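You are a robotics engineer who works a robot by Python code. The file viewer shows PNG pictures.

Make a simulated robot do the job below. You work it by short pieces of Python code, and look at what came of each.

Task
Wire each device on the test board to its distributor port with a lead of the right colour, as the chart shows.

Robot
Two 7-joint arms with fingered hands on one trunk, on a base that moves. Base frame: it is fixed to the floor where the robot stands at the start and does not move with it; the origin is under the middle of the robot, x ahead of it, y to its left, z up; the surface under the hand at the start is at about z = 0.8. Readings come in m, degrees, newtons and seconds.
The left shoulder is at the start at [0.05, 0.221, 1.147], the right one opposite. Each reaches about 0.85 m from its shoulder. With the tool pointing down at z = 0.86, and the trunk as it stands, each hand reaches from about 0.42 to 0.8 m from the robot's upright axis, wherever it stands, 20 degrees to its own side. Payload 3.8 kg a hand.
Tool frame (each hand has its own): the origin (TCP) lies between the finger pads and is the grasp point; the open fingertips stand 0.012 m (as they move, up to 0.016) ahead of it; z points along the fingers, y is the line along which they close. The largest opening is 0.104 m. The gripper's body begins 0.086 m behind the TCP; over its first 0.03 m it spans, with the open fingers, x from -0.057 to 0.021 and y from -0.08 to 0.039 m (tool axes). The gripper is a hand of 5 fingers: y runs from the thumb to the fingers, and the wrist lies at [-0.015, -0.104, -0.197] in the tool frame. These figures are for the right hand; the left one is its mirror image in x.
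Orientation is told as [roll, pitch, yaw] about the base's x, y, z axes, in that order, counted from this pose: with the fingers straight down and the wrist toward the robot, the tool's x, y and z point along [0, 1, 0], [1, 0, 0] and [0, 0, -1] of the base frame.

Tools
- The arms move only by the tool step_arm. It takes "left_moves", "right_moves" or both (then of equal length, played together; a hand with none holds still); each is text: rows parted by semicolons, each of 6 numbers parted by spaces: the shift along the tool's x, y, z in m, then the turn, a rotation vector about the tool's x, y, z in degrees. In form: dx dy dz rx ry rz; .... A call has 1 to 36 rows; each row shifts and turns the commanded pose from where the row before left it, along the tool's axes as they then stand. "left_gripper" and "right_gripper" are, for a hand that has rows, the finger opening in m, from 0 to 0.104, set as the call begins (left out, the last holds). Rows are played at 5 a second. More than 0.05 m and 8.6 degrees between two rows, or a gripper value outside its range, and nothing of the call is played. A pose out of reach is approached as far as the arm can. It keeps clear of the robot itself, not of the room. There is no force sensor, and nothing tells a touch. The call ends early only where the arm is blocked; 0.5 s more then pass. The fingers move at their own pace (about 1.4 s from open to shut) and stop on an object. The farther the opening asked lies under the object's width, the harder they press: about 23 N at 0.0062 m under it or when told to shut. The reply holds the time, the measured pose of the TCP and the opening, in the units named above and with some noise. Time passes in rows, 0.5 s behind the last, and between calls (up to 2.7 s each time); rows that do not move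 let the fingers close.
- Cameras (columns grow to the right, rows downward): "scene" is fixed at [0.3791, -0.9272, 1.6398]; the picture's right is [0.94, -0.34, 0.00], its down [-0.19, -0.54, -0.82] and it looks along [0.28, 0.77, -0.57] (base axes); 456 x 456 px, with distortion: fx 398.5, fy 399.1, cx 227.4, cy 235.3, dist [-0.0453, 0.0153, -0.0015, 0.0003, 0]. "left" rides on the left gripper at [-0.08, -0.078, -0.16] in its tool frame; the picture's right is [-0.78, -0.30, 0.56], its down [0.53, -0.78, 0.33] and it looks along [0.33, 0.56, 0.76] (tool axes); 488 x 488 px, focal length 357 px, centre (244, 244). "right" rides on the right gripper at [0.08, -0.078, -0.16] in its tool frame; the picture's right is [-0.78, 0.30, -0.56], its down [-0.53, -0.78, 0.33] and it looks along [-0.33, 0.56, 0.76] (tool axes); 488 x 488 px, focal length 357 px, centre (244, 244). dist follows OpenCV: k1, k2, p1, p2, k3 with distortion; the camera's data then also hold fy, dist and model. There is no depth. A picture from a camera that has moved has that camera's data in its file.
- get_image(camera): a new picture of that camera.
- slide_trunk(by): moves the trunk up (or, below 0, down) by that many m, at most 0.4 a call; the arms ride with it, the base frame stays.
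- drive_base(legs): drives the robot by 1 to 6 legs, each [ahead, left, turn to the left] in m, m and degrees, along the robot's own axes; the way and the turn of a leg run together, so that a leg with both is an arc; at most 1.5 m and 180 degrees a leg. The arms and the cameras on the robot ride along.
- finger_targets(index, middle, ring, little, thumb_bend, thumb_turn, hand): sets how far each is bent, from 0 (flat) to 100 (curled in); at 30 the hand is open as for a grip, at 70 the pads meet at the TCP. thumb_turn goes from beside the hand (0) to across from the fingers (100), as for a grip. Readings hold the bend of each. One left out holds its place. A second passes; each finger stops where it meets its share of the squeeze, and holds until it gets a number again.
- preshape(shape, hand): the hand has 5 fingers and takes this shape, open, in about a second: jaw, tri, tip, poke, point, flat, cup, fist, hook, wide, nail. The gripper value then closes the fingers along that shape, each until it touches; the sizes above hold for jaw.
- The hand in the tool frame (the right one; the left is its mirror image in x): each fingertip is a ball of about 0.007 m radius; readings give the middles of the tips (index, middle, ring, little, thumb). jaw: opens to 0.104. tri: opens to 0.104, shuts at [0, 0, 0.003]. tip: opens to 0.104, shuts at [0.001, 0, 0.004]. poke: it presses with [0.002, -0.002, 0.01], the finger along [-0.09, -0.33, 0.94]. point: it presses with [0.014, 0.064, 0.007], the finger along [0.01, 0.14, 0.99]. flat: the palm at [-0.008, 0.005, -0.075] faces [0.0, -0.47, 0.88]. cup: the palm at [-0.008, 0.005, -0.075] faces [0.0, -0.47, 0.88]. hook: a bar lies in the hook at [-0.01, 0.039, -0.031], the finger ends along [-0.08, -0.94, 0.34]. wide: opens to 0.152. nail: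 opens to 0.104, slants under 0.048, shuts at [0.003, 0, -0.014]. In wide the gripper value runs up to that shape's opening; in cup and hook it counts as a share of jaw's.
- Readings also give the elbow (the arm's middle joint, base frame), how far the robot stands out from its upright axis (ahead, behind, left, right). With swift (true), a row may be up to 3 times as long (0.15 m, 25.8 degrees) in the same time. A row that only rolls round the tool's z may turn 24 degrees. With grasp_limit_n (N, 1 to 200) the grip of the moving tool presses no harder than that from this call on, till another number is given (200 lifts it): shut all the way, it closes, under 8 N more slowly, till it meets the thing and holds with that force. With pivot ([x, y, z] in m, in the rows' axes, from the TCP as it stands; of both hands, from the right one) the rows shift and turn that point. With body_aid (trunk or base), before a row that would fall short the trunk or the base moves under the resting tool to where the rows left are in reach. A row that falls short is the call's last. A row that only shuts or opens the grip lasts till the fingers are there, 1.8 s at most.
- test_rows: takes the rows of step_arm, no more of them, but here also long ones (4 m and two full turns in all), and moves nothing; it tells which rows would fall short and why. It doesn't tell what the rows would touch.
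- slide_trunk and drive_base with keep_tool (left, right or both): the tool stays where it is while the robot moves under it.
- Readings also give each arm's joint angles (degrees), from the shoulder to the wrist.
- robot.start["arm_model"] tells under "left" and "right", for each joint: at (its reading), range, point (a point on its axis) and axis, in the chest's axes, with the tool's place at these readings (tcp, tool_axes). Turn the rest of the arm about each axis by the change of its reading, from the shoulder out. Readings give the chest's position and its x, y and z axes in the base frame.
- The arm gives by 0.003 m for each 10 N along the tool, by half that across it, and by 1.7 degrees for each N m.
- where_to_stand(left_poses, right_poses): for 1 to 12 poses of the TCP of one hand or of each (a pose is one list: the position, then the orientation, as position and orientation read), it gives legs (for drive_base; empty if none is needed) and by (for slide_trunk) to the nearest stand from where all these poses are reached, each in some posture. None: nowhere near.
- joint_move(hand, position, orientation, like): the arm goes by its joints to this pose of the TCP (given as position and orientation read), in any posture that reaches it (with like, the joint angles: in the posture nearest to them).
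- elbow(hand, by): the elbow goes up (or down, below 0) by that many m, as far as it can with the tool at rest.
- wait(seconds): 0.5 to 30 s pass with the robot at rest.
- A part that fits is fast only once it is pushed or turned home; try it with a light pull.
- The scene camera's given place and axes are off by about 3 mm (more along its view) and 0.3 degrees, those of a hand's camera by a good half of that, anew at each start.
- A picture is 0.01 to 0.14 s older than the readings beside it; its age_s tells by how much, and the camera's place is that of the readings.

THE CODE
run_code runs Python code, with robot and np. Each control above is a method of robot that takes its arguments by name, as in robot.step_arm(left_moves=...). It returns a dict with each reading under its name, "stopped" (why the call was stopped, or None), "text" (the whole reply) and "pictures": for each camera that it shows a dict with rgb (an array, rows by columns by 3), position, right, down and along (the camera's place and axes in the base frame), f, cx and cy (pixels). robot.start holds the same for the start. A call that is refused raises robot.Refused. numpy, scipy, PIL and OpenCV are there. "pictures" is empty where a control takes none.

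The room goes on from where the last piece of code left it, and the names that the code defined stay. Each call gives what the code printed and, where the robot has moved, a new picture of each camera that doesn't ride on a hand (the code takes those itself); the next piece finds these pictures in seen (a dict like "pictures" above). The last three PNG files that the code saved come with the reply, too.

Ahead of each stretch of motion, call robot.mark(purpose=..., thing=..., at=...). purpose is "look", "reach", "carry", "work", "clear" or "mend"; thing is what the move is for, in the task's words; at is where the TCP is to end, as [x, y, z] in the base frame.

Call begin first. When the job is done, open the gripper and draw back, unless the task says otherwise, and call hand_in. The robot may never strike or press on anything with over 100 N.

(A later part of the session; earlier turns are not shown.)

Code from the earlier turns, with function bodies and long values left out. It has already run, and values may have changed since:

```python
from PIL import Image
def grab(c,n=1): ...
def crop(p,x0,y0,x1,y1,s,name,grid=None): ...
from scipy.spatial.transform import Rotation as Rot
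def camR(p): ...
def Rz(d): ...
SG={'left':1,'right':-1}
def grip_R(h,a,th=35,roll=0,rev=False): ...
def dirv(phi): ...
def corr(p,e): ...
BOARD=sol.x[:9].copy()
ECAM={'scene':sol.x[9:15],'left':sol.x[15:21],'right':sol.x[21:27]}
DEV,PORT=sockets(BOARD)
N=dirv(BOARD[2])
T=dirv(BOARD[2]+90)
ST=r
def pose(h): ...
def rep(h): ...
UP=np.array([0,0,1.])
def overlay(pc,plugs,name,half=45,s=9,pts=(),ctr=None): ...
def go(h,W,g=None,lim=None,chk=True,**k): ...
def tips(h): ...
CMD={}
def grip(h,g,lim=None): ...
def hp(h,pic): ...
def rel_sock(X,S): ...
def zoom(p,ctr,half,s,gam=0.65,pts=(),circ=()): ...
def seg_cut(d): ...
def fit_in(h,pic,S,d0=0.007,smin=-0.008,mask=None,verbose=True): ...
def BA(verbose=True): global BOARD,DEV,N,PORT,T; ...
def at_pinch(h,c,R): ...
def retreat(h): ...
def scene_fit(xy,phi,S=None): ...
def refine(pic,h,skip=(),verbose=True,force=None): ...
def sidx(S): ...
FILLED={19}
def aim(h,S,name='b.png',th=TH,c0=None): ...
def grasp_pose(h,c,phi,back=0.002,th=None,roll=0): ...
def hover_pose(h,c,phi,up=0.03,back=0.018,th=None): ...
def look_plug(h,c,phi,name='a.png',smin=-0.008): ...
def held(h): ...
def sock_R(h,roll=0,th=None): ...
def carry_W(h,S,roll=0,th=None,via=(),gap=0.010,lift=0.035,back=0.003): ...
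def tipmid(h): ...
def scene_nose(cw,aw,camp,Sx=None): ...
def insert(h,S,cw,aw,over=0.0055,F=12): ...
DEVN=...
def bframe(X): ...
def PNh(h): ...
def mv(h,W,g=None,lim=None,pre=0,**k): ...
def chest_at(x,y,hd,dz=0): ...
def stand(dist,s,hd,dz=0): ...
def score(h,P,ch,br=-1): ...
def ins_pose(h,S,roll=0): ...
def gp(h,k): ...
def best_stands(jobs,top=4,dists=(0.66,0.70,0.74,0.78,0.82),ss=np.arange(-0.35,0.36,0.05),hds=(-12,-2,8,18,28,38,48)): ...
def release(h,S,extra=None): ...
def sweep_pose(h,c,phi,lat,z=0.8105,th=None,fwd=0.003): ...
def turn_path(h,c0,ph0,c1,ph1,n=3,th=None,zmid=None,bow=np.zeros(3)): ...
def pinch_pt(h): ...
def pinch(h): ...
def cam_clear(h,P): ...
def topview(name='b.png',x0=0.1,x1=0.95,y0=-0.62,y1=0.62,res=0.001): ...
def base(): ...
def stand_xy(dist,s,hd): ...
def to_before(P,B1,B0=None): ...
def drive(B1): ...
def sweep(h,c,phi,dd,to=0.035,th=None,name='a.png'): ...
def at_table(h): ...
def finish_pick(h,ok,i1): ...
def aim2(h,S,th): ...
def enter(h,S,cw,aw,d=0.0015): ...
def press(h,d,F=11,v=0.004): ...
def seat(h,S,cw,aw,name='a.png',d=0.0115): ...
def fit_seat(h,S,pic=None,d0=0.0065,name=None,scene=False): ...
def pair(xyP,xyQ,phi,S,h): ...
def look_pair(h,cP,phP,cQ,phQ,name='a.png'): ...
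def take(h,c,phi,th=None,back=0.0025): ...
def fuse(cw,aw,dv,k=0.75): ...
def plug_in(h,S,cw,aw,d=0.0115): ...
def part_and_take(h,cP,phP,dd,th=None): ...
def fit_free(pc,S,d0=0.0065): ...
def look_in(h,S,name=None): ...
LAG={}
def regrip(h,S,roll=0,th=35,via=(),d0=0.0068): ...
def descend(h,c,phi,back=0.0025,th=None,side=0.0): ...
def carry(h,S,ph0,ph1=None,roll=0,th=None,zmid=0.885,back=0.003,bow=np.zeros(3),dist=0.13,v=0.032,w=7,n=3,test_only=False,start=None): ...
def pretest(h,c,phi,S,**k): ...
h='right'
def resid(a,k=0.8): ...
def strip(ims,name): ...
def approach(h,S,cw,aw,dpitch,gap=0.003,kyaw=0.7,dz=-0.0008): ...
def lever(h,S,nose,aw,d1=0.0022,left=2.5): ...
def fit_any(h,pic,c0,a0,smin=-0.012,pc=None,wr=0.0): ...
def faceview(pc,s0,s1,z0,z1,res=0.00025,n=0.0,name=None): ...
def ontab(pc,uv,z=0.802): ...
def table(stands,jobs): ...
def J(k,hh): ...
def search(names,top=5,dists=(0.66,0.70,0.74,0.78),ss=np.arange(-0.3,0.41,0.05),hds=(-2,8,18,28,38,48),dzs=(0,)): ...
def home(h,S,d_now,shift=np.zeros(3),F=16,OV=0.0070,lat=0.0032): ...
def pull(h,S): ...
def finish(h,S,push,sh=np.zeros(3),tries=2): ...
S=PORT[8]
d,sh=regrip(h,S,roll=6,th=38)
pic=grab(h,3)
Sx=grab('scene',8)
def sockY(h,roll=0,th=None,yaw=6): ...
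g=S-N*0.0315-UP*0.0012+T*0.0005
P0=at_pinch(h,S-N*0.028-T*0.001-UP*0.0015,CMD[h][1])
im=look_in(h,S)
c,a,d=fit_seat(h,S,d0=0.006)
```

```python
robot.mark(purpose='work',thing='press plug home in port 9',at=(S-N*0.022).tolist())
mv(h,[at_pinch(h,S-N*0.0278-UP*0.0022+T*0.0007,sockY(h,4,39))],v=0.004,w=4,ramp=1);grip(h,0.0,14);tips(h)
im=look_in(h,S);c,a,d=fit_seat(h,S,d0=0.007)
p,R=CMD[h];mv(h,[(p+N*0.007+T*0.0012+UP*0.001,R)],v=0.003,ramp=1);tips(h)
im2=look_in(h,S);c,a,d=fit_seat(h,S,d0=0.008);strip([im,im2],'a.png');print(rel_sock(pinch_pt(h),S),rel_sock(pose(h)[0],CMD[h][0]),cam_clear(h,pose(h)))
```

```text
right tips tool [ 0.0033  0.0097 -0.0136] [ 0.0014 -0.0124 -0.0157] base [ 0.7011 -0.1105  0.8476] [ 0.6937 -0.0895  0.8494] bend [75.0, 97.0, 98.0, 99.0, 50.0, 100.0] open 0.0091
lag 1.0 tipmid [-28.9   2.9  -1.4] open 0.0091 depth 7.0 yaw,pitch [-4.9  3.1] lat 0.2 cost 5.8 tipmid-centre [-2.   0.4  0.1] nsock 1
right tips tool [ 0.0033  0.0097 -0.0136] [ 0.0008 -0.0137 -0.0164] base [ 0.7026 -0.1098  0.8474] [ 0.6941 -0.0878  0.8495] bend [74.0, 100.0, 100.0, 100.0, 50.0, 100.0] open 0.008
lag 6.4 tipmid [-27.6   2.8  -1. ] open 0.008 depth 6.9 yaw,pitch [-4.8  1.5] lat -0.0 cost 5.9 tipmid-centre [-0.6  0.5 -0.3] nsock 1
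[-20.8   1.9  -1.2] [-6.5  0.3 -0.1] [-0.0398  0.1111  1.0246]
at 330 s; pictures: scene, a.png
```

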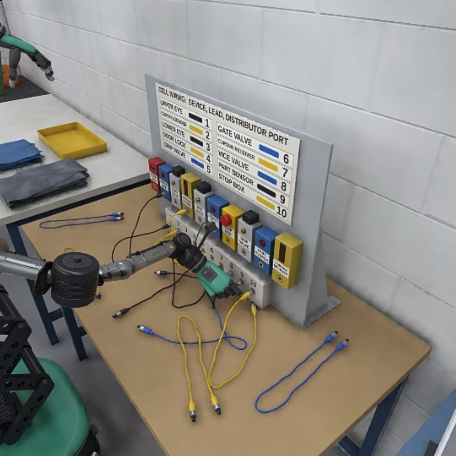

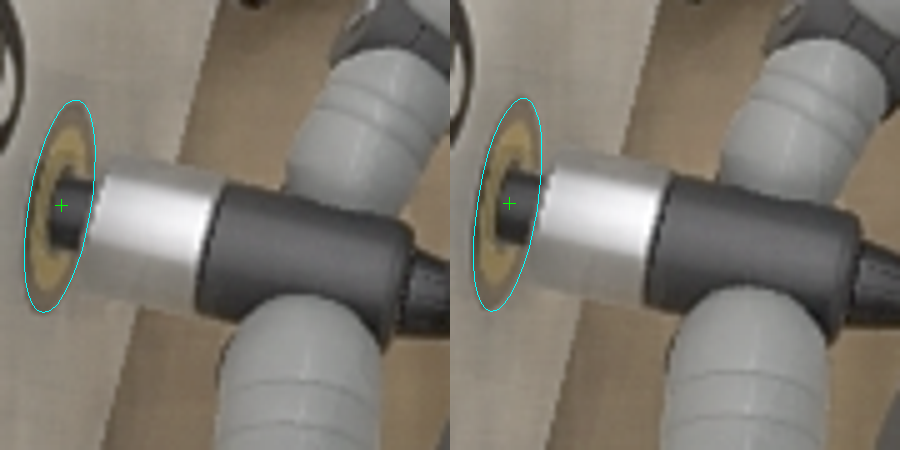

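```python
p,R=CMD[h];mv(h,[(p+N*0.001-T*0.0016,R),(p+N*0.004-T*0.0019,R)],v=0.002,ramp=1,blend=0.0005);tips(h)
im2=look_in(h,S);c,a,d=fit_seat(h,S,d0=0.009);strip([im2],'a.png');print(rel_sock(pinch_pt(h),S),rel_sock(pose(h)[0],CMD[h][0]),cam_clear(h,pose(h)))
```

```text
right tips tool [ 0.0031  0.011  -0.0129] [-0.0008 -0.0121 -0.0164] base [ 0.7053 -0.1117  0.8469] [ 0.6953 -0.0903  0.8487] bend [74.0, 100.0, 100.0, 100.0, 50.0, 100.0] open 0.0086
lag 8.4 tipmid [-25.7   3.   -0.3] open 0.0086 depth 6.9 yaw,pitch [-2.4  4.8] lat 0.5 cost 6.6 tipmid-centre [1.2 1.3 1.9] nsock 1
[-16.8   0.   -1.2] [-8.7  0.9  0.2] [-0.0378  0.1125  1.025 ]
at 331 s; pictures: scene, a.png
```

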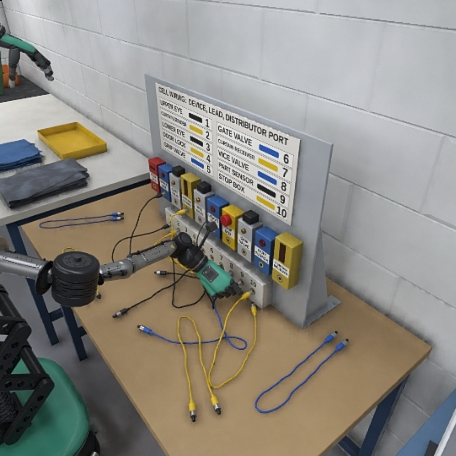

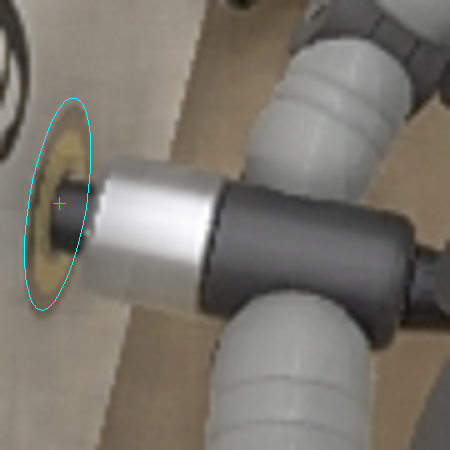

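```python
p,R=CMD[h];mv(h,[(p-T*0.0017+UP*0.0018,R)],v=0.0012,ramp=1);tips(h)
im2=look_in(h,S);c,a,d=fit_seat(h,S,d0=0.009);strip([im2],'a.png');print(rel_sock(pinch_pt(h),S),rel_sock(pose(h)[0],CMD[h][0]),cam_clear(h,pose(h)))
```

```text
right tips tool [ 0.0031  0.011  -0.0129] [-0.0008 -0.0121 -0.0164] base [ 0.707  -0.1104  0.8483] [ 0.697  -0.089   0.8501] bend [74.0, 100.0, 100.0, 100.0, 50.0, 100.0] open 0.0082
lag 6.7 tipmid [-24.3   1.9  -0.2] open 0.0082 depth 7.4 yaw,pitch [-1.6  3.5] lat 0.4 cost 6.3 tipmid-centre [2.3 0.8 1.4] nsock 1
[-16.8  -1.7   0.6] [-6.7  3.3 -0.2] [-0.0359  0.1115  1.0263]
at 332 s; pictures: scene, a.png
```

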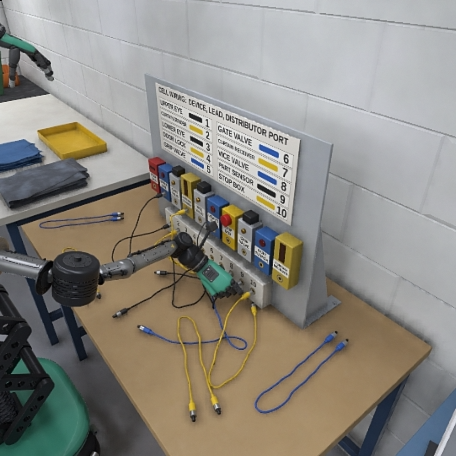

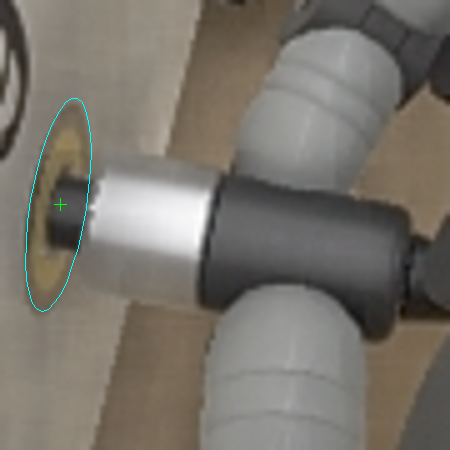

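```python
p,R=CMD[h];mv(h,[(p-T*0.0012+UP*0.001+N*0.001,R),(p-T*0.0015+UP*0.0012+N*0.0035,R)],g=0.0,lim=19,pre=1,v=0.0015,ramp=1,blend=0.0005);tips(h)
im2=look_in(h,S);c,a,d=fit_seat(h,S,d0=0.009);strip([im2],'a.png');print(rel_sock(pinch_pt(h),S),rel_sock(pose(h)[0],CMD[h][0]),cam_clear(h,pose(h)))
```

```text
right tips tool [ 0.0044  0.0099 -0.0145] [-0.0032 -0.0123 -0.0166] base [ 0.7104 -0.1101  0.8504] [ 0.6986 -0.0898  0.8487] bend [74.0, 100.0, 100.0, 100.0, 50.0, 100.0] open 0.0078
lag 6.6 tipmid [-20.7   0.6   0.7] open 0.0078 depth 10.9 yaw,pitch [0.4 1. ] lat -0.2 cost 5.4 tipmid-centre [2.4 0.9 1.1] nsock 1
[-13.3  -3.2   1.8] [-7.   3.1 -1.5] [-0.0327  0.1135  1.0263]
at 334 s; pictures: scene, a.png
```

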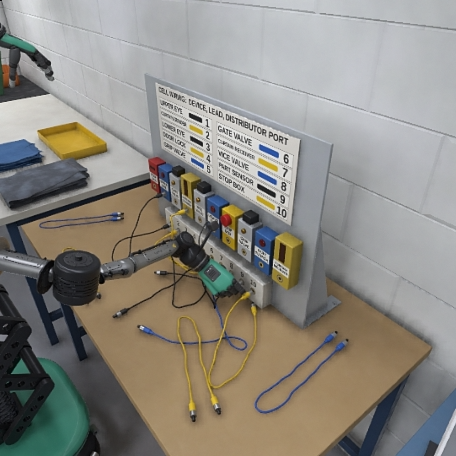

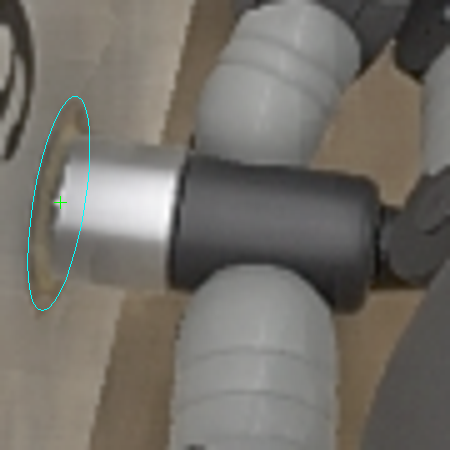

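```python
ok=finish(h,S,0.002,tries=1)
```

```text
lag 8.4 tipmid [-20.4   0.4   1.2] open 0.0078 depth 10.9 yaw,pitch [0.6 0.2] lat -0.1 cost 5.9 tipmid-centre [2.7 0.8 1.2] nsock 1
NOT HOME camera [-0.0323  0.1134  1.0266]
at 335 s; pictures: scene, a.png
```

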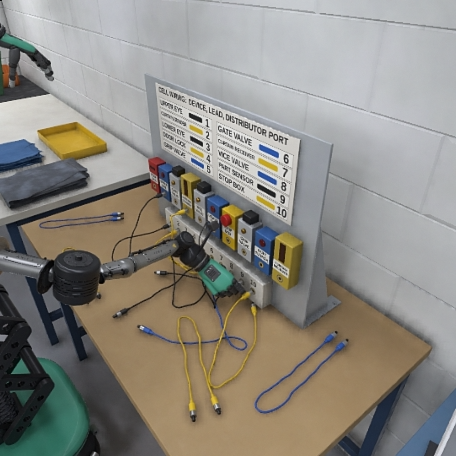

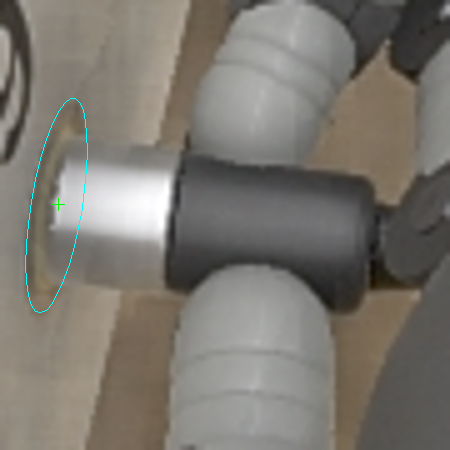

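```python
pic=grab(h,8);pc,o=refine(pic,h,skip=FILLED)
for k in (7,8,9): fit_free(pc,PORT[k],0.011 if k<9 else 0.007)
def ringzoom(pc,S,half=24,s=16):
    return zoom(pc,S-N*0.002,half,s,gam=1.0,circ=[(S,0.011),(S,0.0072)])
strip([ringzoom(pc,PORT[7]),ringzoom(pc,PORT[8])],'a.png')
strip([zoom(pc,PORT[7],24,16,gam=1.0),zoom(pc,PORT[8],24,16,gam=1.0)],'b.png')
```

```text
sockets [7] cam fix [ 0.  -1.2 -0.3 -0.3  0.  -0.1] res [[0.0, -0.1]]
socket 17 depth 11.1 yaw,pitch [-2.3  3.7] cost 7.5
socket 18 depth 11.0 yaw,pitch [1.2 0.7] cost 6.4
socket 19 depth -3.2 yaw,pitch [13.5  0.3] cost 12.0
at 335 s; pictures: a.png, b.png
```

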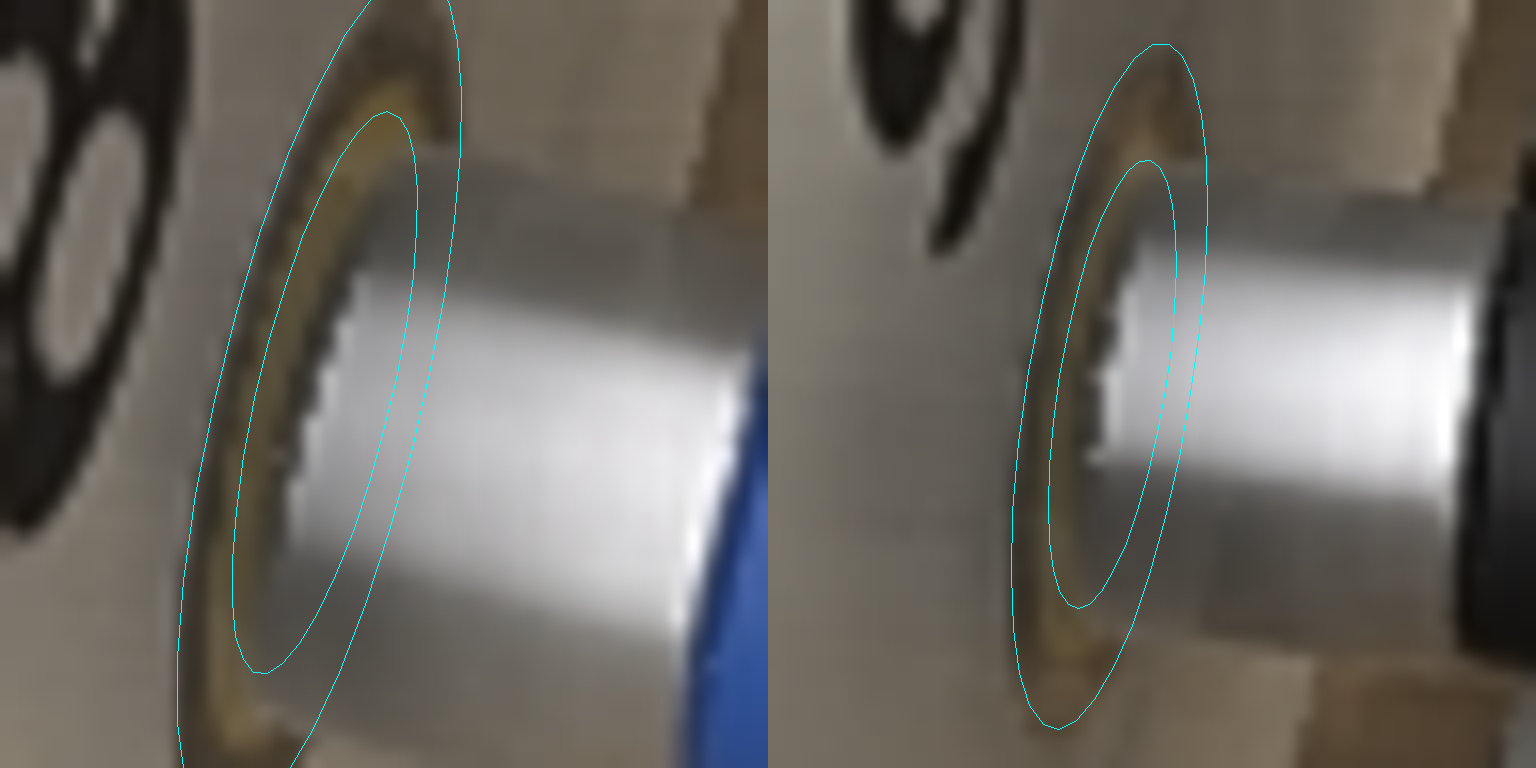

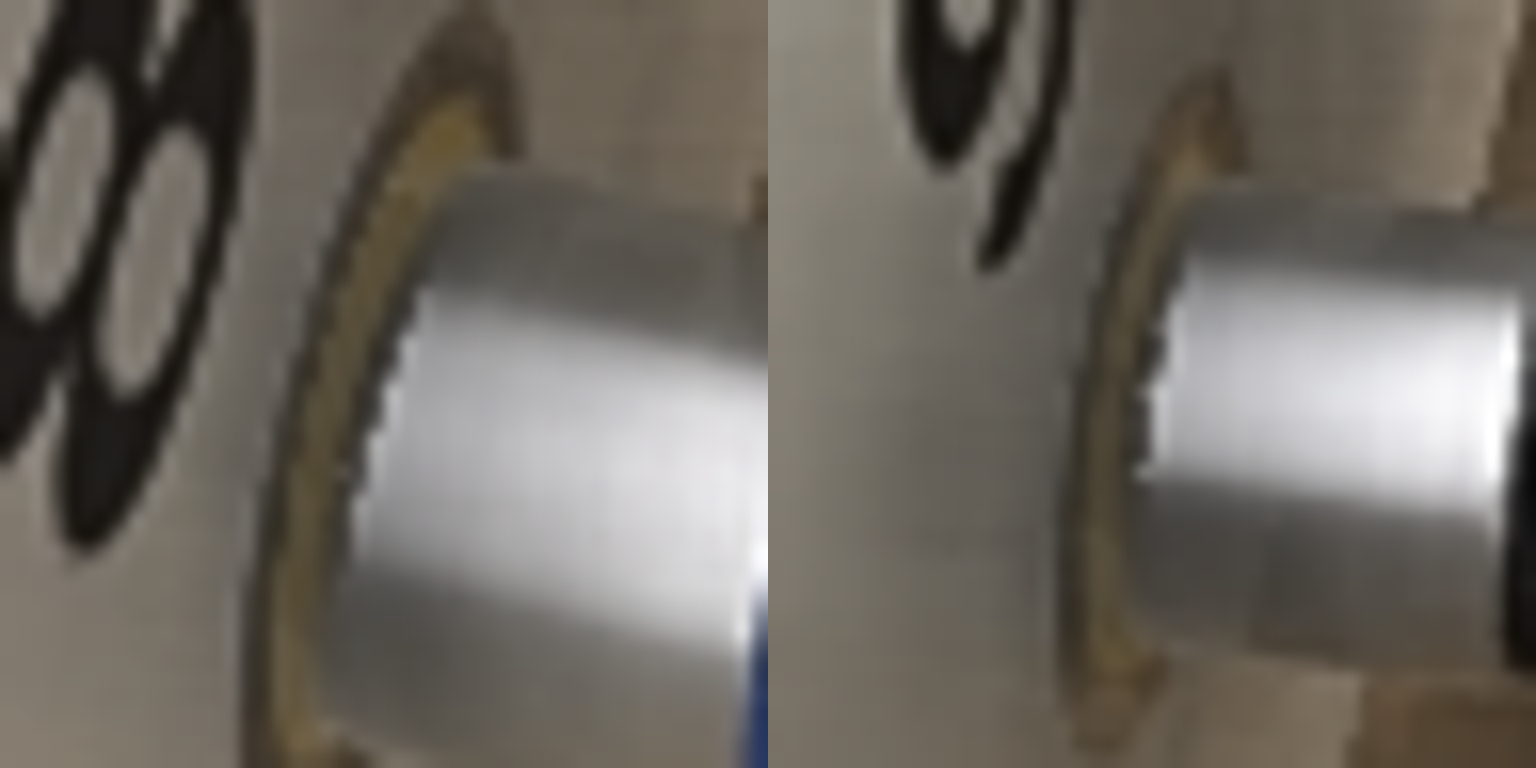

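```python
def gapview(h,S,n=6):
    pic=grab(h,n);pc,o=refine(pic,h,skip=FILLED,verbose=False);return zoom(pc,S-N*0.002,24,16,gam=1.0,circ=[(S,0.0105),(S,0.0072)]),pc
i1,_=gapview(h,S)
p,R=CMD[h];mv(h,[(p+N*0.0025,R)],v=0.002,ramp=1);tips(h)
im2=look_in(h,S);c,a,d=fit_seat(h,S,d0=0.011);i2,_=gapview(h,S);strip([i1,i2],'a.png')
```

```text
right tips tool [ 0.0044  0.0099 -0.0145] [-0.0028 -0.0116 -0.0165] base [ 0.7119 -0.11    0.8515] [ 0.7007 -0.0903  0.8499] bend [74.0, 100.0, 100.0, 100.0, 50.0, 100.0] open 0.0079
lag 9.7 tipmid [-19.4   0.3   1.3] open 0.0079 depth 10.8 yaw,pitch [-0.1 -1.4] lat -0.3 cost 5.6 tipmid-centre [3.8 0.5 0.8] nsock 1
at 336 s; pictures: scene, a.png
```

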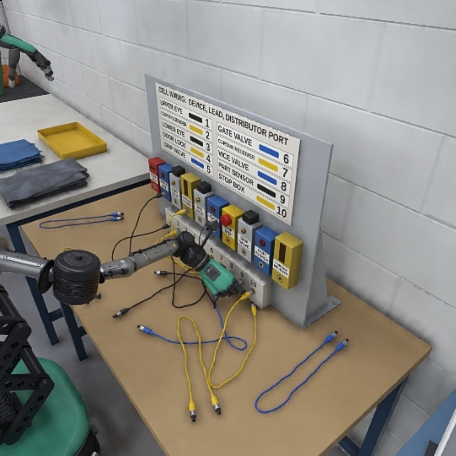

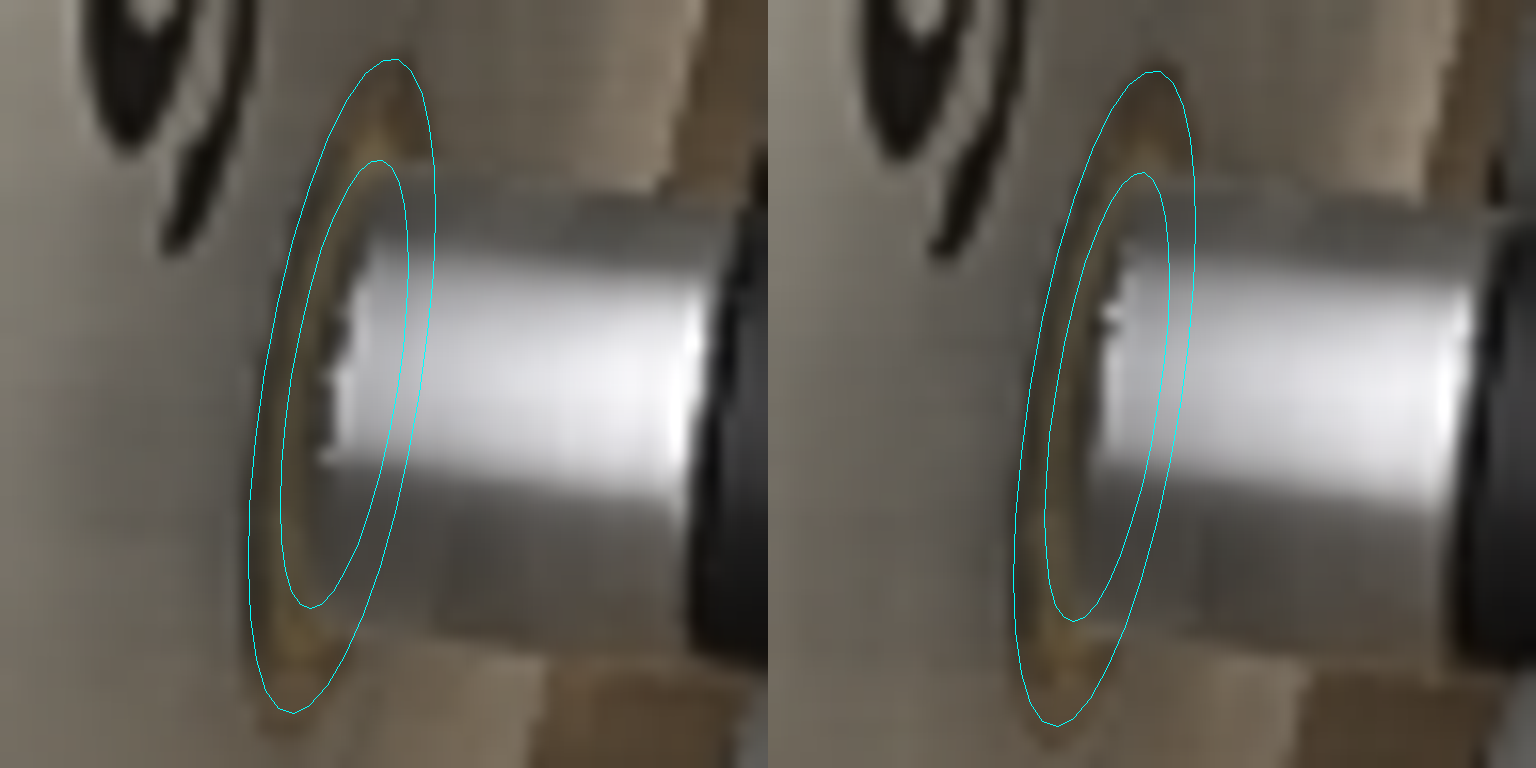

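```python
def pull(h,S):
    p,R=CMD[h];ts=-T*SG[h];dl=ts*(0.0006-(pinch_pt(h)-S)@ts)
    mv(h,[(p+dl-N*(max(LAG[h],0)*1e-3+0.0058),R)],g=0.0,lim=3,v=0.0035,ramp=1)
    im=look_in(h,S);c,a,d=fit_seat(h,S,d0=0.0112);return d>0.0101,im
ok,im=pull(h,S);i2,_=gapview(h,S);strip([im,i2],'a.png');print(ok)
```

```text
lag -1.5 tipmid [-22.5   3.2   1.9] open 0.0072 depth 11.6 yaw,pitch [-4.6  4.6] lat 0.2 cost 4.5 tipmid-centre [-0.2  1.1  3.6] nsock 1
True
at 337 s; pictures: scene, a.png
```

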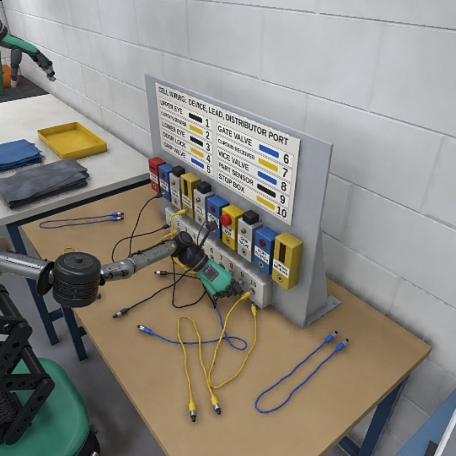

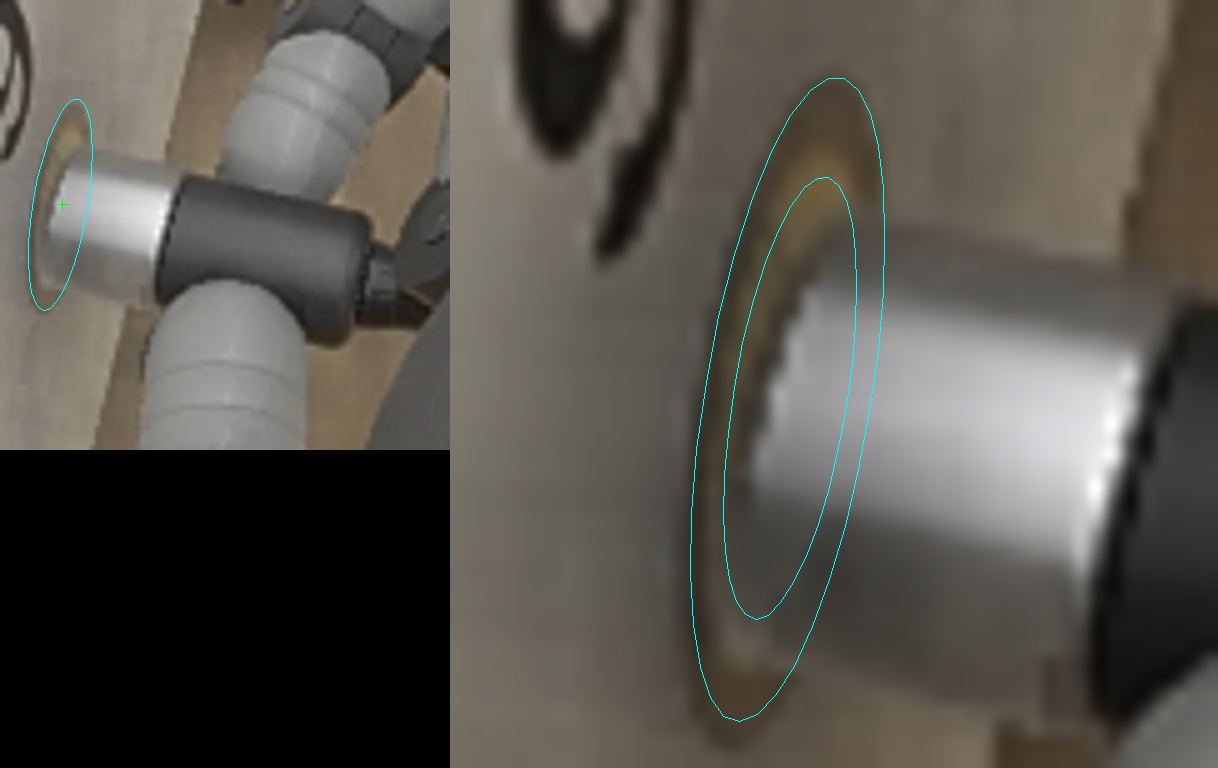

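```python
def regrip(h,S,roll=0,th=35,via=(),d0=0.0068,yaw=3):
    Ri=sockY(h,roll,th,yaw);g=S-N*(0.034-d0+0.003)-UP*0.0015
    robot.mark(purpose='work',thing='press plug home in '+('port %d'%(sidx(S)-9) if sidx(S)>9 else DEVN[sidx(S)].lower()),at=at_pinch(h,g,Ri)[0].tolist())
    go(h,list(via)+[at_pinch(h,g-N*0.014+UP*0.04,Ri),at_pinch(h,g+UP*0.02,Ri)],g=0.022,lim=6,v=0.035,blend=0.02)
    pic=grab(h,2);pc,o=refine(pic,h,skip=FILLED,verbose=False);pc0=corr(pic,ECAM[h]);p,R=hp(h,pic)
    p=pc['position']+camR(pc).T@camR(pc0)@(p-pc0['position']);dl=CMD[h][0]-p
    c,a,d=fit_free(pc,S,d0);overlay(pc,[(c,a)],'b.png',half=70,s=4);print('cmd-hand',rel_sock(CMD[h][0],p))
    assert abs(d-d0)<0.003 and np.degrees(np.arccos(a@N))<9
    g=c-a*0.003+dl*[0.4,0.4,0.4];g[2]=min(g[2]+0.0003,S[2])
    mv(h,[at_pinch(h,g,Ri)],v=0.008,ramp=1);grip(h,0.0,12);tips(h)
    on=S-N*(0.034-d);sh=on-c;sh-=N*(sh@N);return d,sh
def yaw_rel(h):
    y=CMD[h][1][:,1];return float(np.degrees(np.arcsin(-(y@N))))
def finish(h,S,push,sh=np.zeros(3),tries=2):
    ims=[]
    for it in range(tries):
        p,R=CMD[h]
        if np.linalg.norm(sh)+abs(push)>0: mv(h,[(p+sh+N*push,R)],v=0.002,ramp=1)
        ims.append(look_in(h,S));c,a,d=fit_seat(h,S,d0=0.0105);F=np.array(ST[h+'_fingertips']);off=-SG[h]*(F[0][0]-F[4][0])
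        print('   cmd pinch',rel_sock(pinch_pt(h),S),'index ahead',round(off*1e3,1))
        good=d>0.0114 or (d>0.0106 and LAG[h]>7.3)
        if good or not held(h) or off>0.0095:break
        e=(a-N*(a@N))-UP*np.radians(1.0);sh=e*0.024*1.6;sh*=min(1,0.0022/np.linalg.norm(sh))
        push=float(np.clip(0.0112-d+0.0085-LAG[h]*1e-3,0,min(0.0045,max(0.0105-LAG[h]*1e-3,0))))
    ok=good and held(h)
    if ok:
        ok,im=pull(h,S);ims.append(im)
        pic=grab(h,4);ims.append(zoom(corr(pic,ECAM[h]),S-N*0.003,25,9,gam=0.7,pts=[S]))
    strip(ims,'a.png');print('HOME' if ok else 'NOT HOME','camera',cam_clear(h,pose(h)));return ok
def home(h,S,d_now,shift=np.zeros(3),F=18,OV=0.0085,lat=None):
    p,R=CMD[h];ts=-T*SG[h];yr=yaw_rel(h);lat=np.clip(3.8-1.1*yr,-3,4.5)*1e-3 if lat is None else lat
    dl=ts*(lat-(pinch_pt(h)-S)@ts);d0=ts*(0.0008-(pinch_pt(h)-S)@ts);up=UP*shift[2];print('thumb lead',round(yr,1),'lateral step',round(dl@ts*1e3,1),'up',round(up[2]*1e3,1))
    a1=max(0.0062-d_now,0.001)
    mv(h,[(p+up+d0*0.8+N*a1,R),(p+up+dl*0.9+N*(a1+0.006),R),(p+up+dl+N*(0.0112-d_now+OV),R)],g=0.0,lim=F,pre=1,v=0.0035,ramp=1,blend=0.001)
    return finish(h,S,0,tries=3)
print('thumb lead now',yaw_rel(h),'cam at port 10',cam_clear(h,at_pinch(h,PORT[9]-N*0.018,sockY(h,5,35,3))))
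release(h,S)
S=PORT[9]
d,sh=regrip(h,S,roll=5,th=35);print(d,rel_sock(S+sh,S),yaw_rel(h))
im=look_in(h,S);c,a,d=fit_seat(h,S,d0=d);strip([im],'a.png')
```

```text
thumb lead now 5.985330837012118 cam at port 10 [-0.0219  0.1686  1.0281]
test right 5 every row is in reach
err [-2.2  2.3  1.2] 0.37
right p [0.7167, -0.1461, 0.856] o [35.1, 5.1, -74.3] open 0.0214 q [79.9, 59.4, -84.8, 67.5, 39.3, -63.0, 135.5] elbow [0.2841, -0.2324, 1.0947] t 341.0
socket 19 depth 6.6 yaw,pitch [2.7 3.6] cost 10.1
cmd-hand [-0.1 -3.1 -0.3]
right tips tool [ 0.0045  0.01   -0.0141] [ 0.002  -0.0129 -0.016 ] base [ 0.7171 -0.1609  0.8469] [ 0.7079 -0.1398  0.849 ] bend [75.0, 96.0, 98.0, 100.0, 50.0, 100.0] open 0.0088
0.006606797217354827 [-0.   1.9  1.7] 2.9885737100059813
no sockets seen
lag 0.6 tipmid [-31.    0.3  -0.4] open 0.0088 no sockets seen
depth 6.3 yaw,pitch [0.8 4.1] lat -0.3 cost 8.6 tipmid-centre [-3.3  0.9  1.6] nsock 0
at 343 s; pictures: scene, b.png, a.png
```

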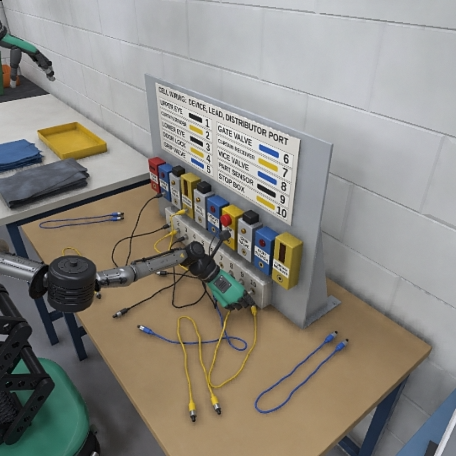

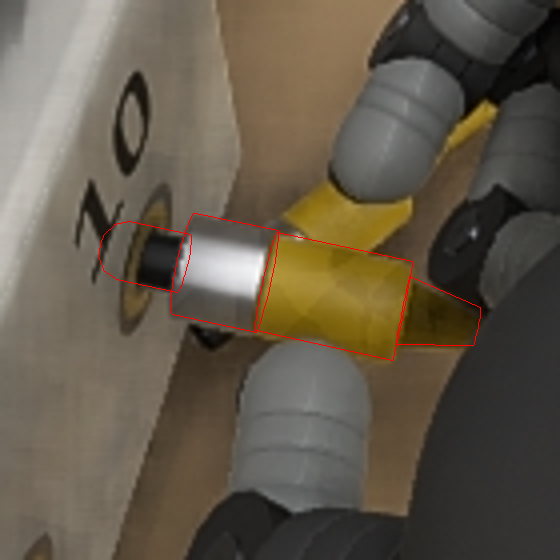

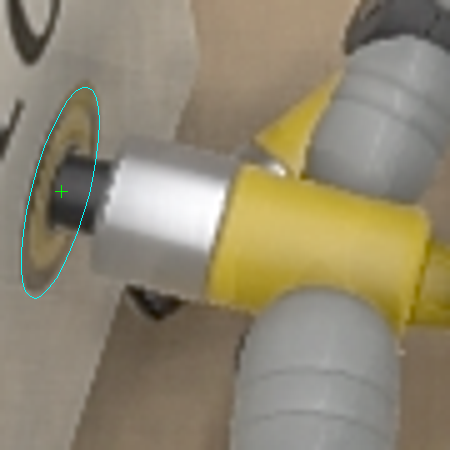

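```python
ok=home(h,S,0.0063,UP*0.0018,lat=0.0015)
```

```text
thumb lead 3.0 lateral step 4.8 up 1.8
lag 8.0 tipmid [-25.7   0.7  -0.2] open 0.0087 depth 7.8 yaw,pitch [1.5 3.5] lat 0.1 cost 7.1 tipmid-centre [0.4 1.2 1.4] nsock 1
   cmd pinch [-16.9   1.5   0.1] index ahead 1.9
NOT HOME camera [-0.0286  0.1689  1.028 ]
at 345 s; pictures: scene, a.png
```

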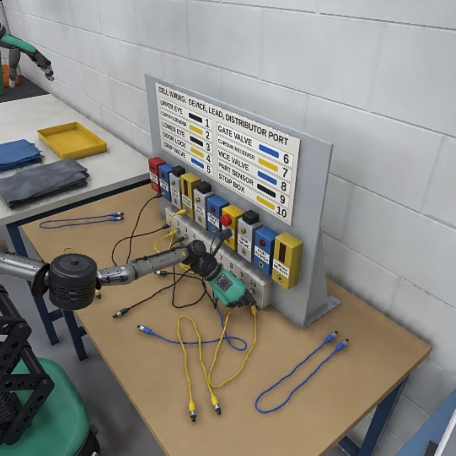

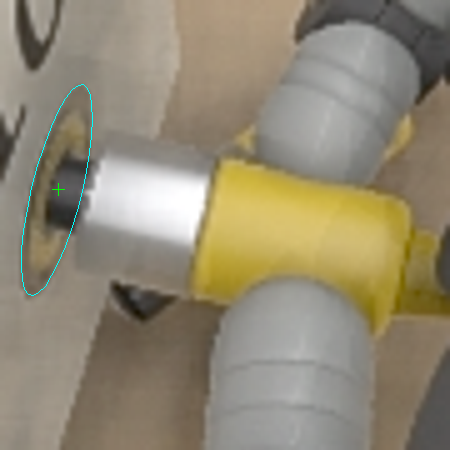

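```python
def held(h):
    F=np.array(ST[h+'_fingertips']);return np.linalg.norm(F[0]-F[4])>0.0200 and ST[h+'_opening']>0.004
ok=finish(h,S,0.004,T*0.001+UP*0.0013,tries=3)
```

```text
lag 8.3 tipmid [-21.8   0.7   0.2] open 0.0087 depth 11.9 yaw,pitch [0.6 4.3] lat -0.1 cost 8.0 tipmid-centre [0.2 1.  1.8] nsock 2
   cmd pinch [-12.9   2.5   1.4] index ahead 2.6
lag -2.1 tipmid [-24.7   3.3   1.1] open 0.0085 depth 11.6 yaw,pitch [-2.7  3.6] lat 0.5 cost 6.6 tipmid-centre [-2.4  1.7  2.5] nsock 2
HOME camera [-0.0295  0.166   1.0299]
at 348 s; pictures: scene, a.png
```

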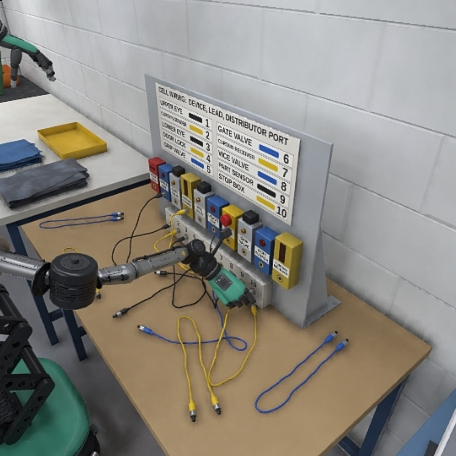

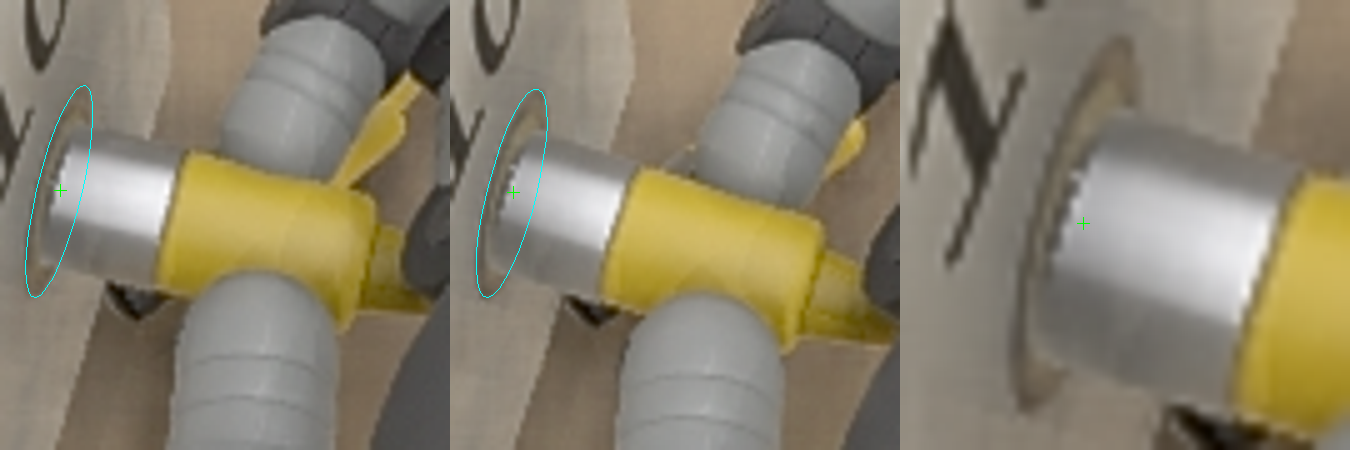

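```python
release(h,S)
Sx=topview('b.png',x0=0.3,x1=0.8,y0=-0.25,y1=0.35,res=0.0005)
c,phi,v=scene_fit([0.52,0.078],145,Sx);print(c,phi,v)
pic=grab(h,3);Image.fromarray(pic['rgb']).resize((976,976),Image.BICUBIC).save('a.png')
```

```text
[0.5219 0.0764 0.8073] 151.91470040582283 2.7885253326378856
at 350 s; pictures: scene, b.png, a.png
```

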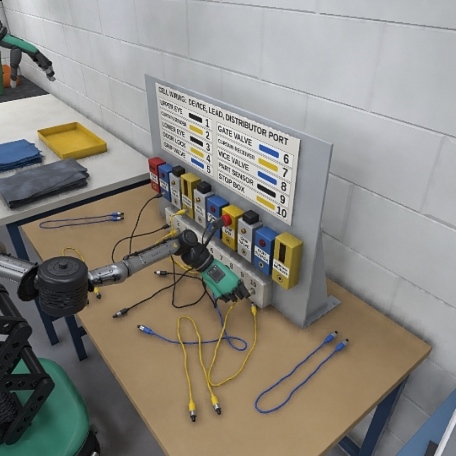

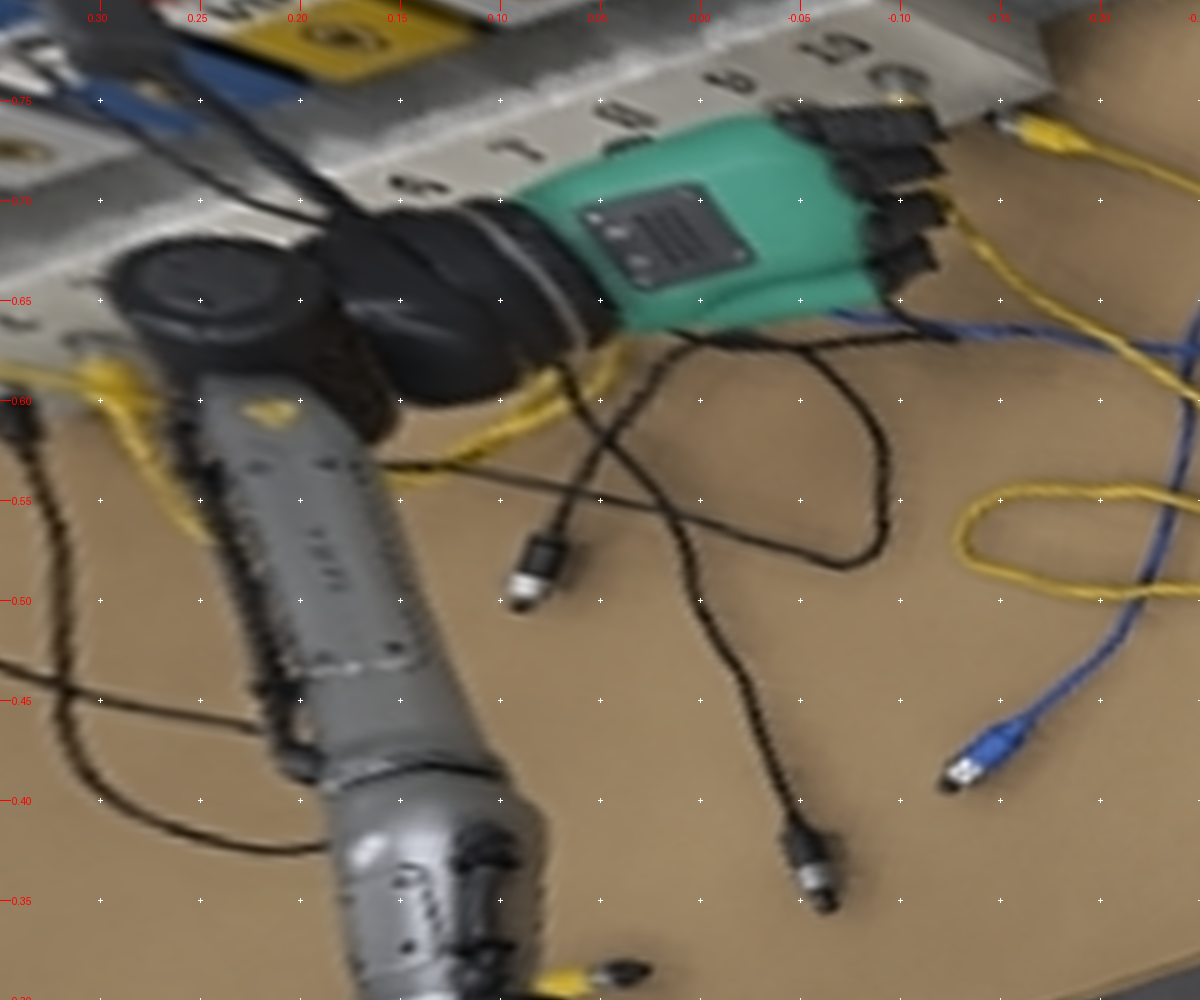

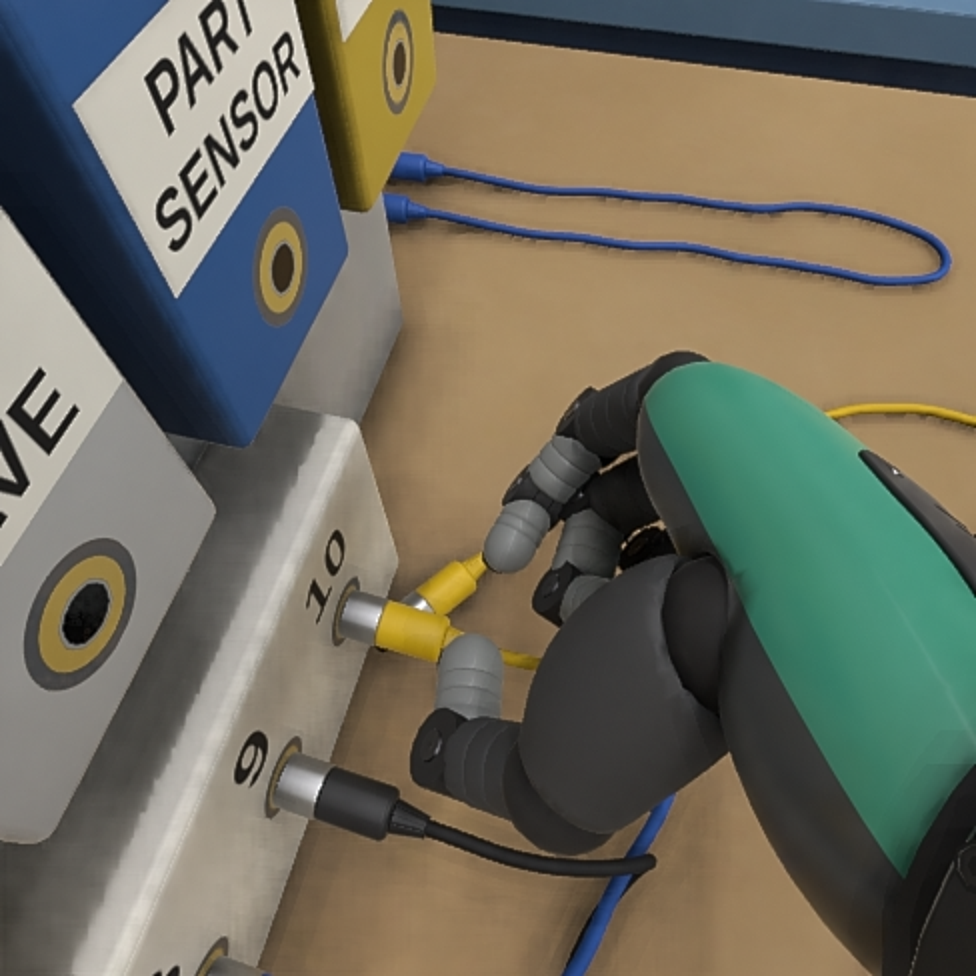

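```python
def pinch(h,F=12):
    grip(h,0.0,F);Ft=tips(h);pic=grab(h,1);p,R=hp(h,pic)
    return np.linalg.norm(Ft[0]-Ft[4])>0.0215,zoom(corr(pic,ECAM[h]),p+R@PNh(h),80,4,gam=0.8)
phi=148
robot.mark(purpose='reach',thing='free plug of the black lead in port 3',at=grasp_pose(h,c,phi)[0].tolist())
p0=pinch_pt(h)
W=[at_pinch(h,p0-N*0.06+T*0.015+UP*0.015,grip_R(h,dirv(32),th=33))]+turn_path(h,p0-N*0.11,32,c-N*0.02,phi,2,zmid=0.90)+[hover_pose(h,c,phi)]
go(h,W,g=0.023,lim=6,v=0.045,w=8.3,blend=0.05)
c,phi,pic=look_plug(h,c,phi);Image.fromarray(pic['rgb']).resize((976,976),Image.BICUBIC).save('b.png')
```

```text
test right 20 every row is in reach
err [-1.5  0.6 -0. ] 0.37
right p [0.5339, 0.0695, 0.8229] o [29.7, -0.1, 58.3] open 0.0228 q [74.4, 55.2, -80.8, 63.8, 129.9, -58.4, -36.9] elbow [0.2895, -0.215, 1.076] t 354.3
plug [0.521  0.0731 0.8073] 146.7 cost 3.8 moved [-0.9 -3.4  0. ] -1.3 cmd-hand [0.6 0.1 0.3]
at 354 s; pictures: scene, a.png, b.png
```

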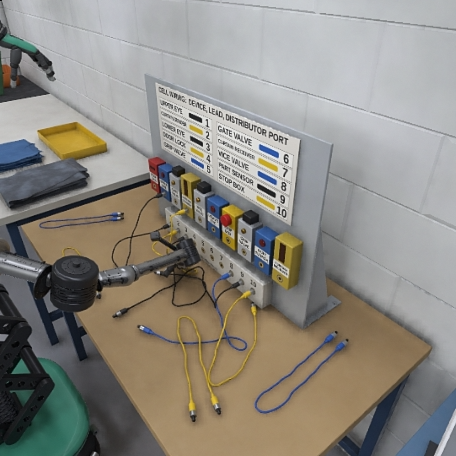

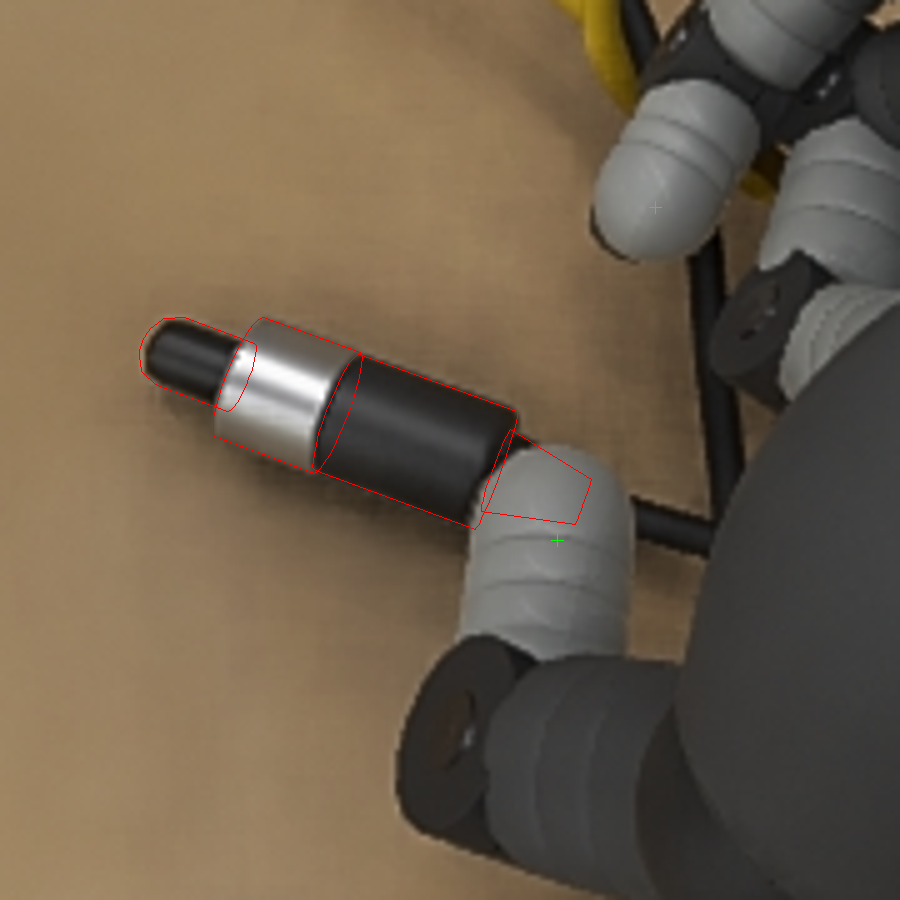

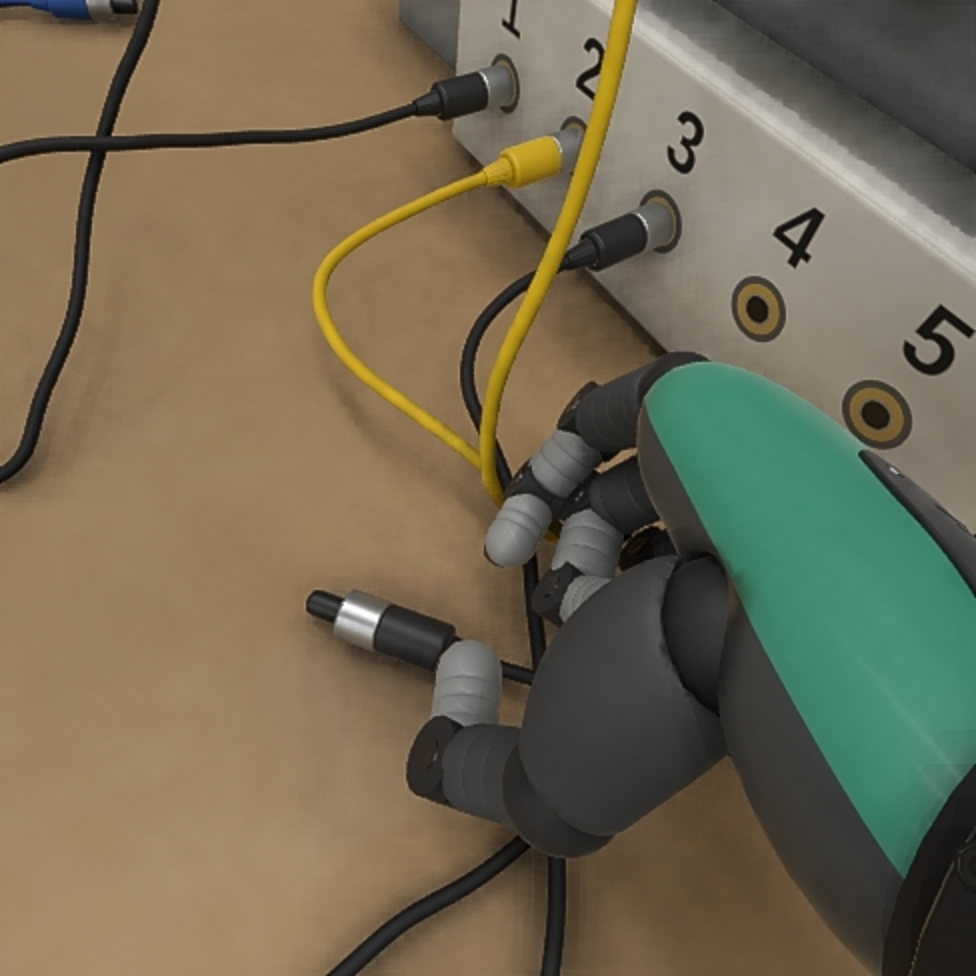

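```python
S=DEV[5]
ok=finish_pick(h,*descend(h,c,phi-3))
if ok:
    ok=carry(h,S,phi-3,ph1=BOARD[2]-3,th=30,zmid=0.905,dist=0.13,n=3,bow=-N*0.025)
    if ok: cw,aw,pic,dv=aim2(h,S,30)
```

```text
right tips tool [ 0.0015  0.0194 -0.0134] [ 0.0023 -0.0206 -0.0137] base [0.5374 0.0892 0.8087] [0.5134 0.0572 0.809 ] bend [71.0, 93.0, 95.0, 96.0, 50.0, 100.0] open 0.0234
pinch height 0.8104
picked False
at 356 s; pictures: scene, a.png
```

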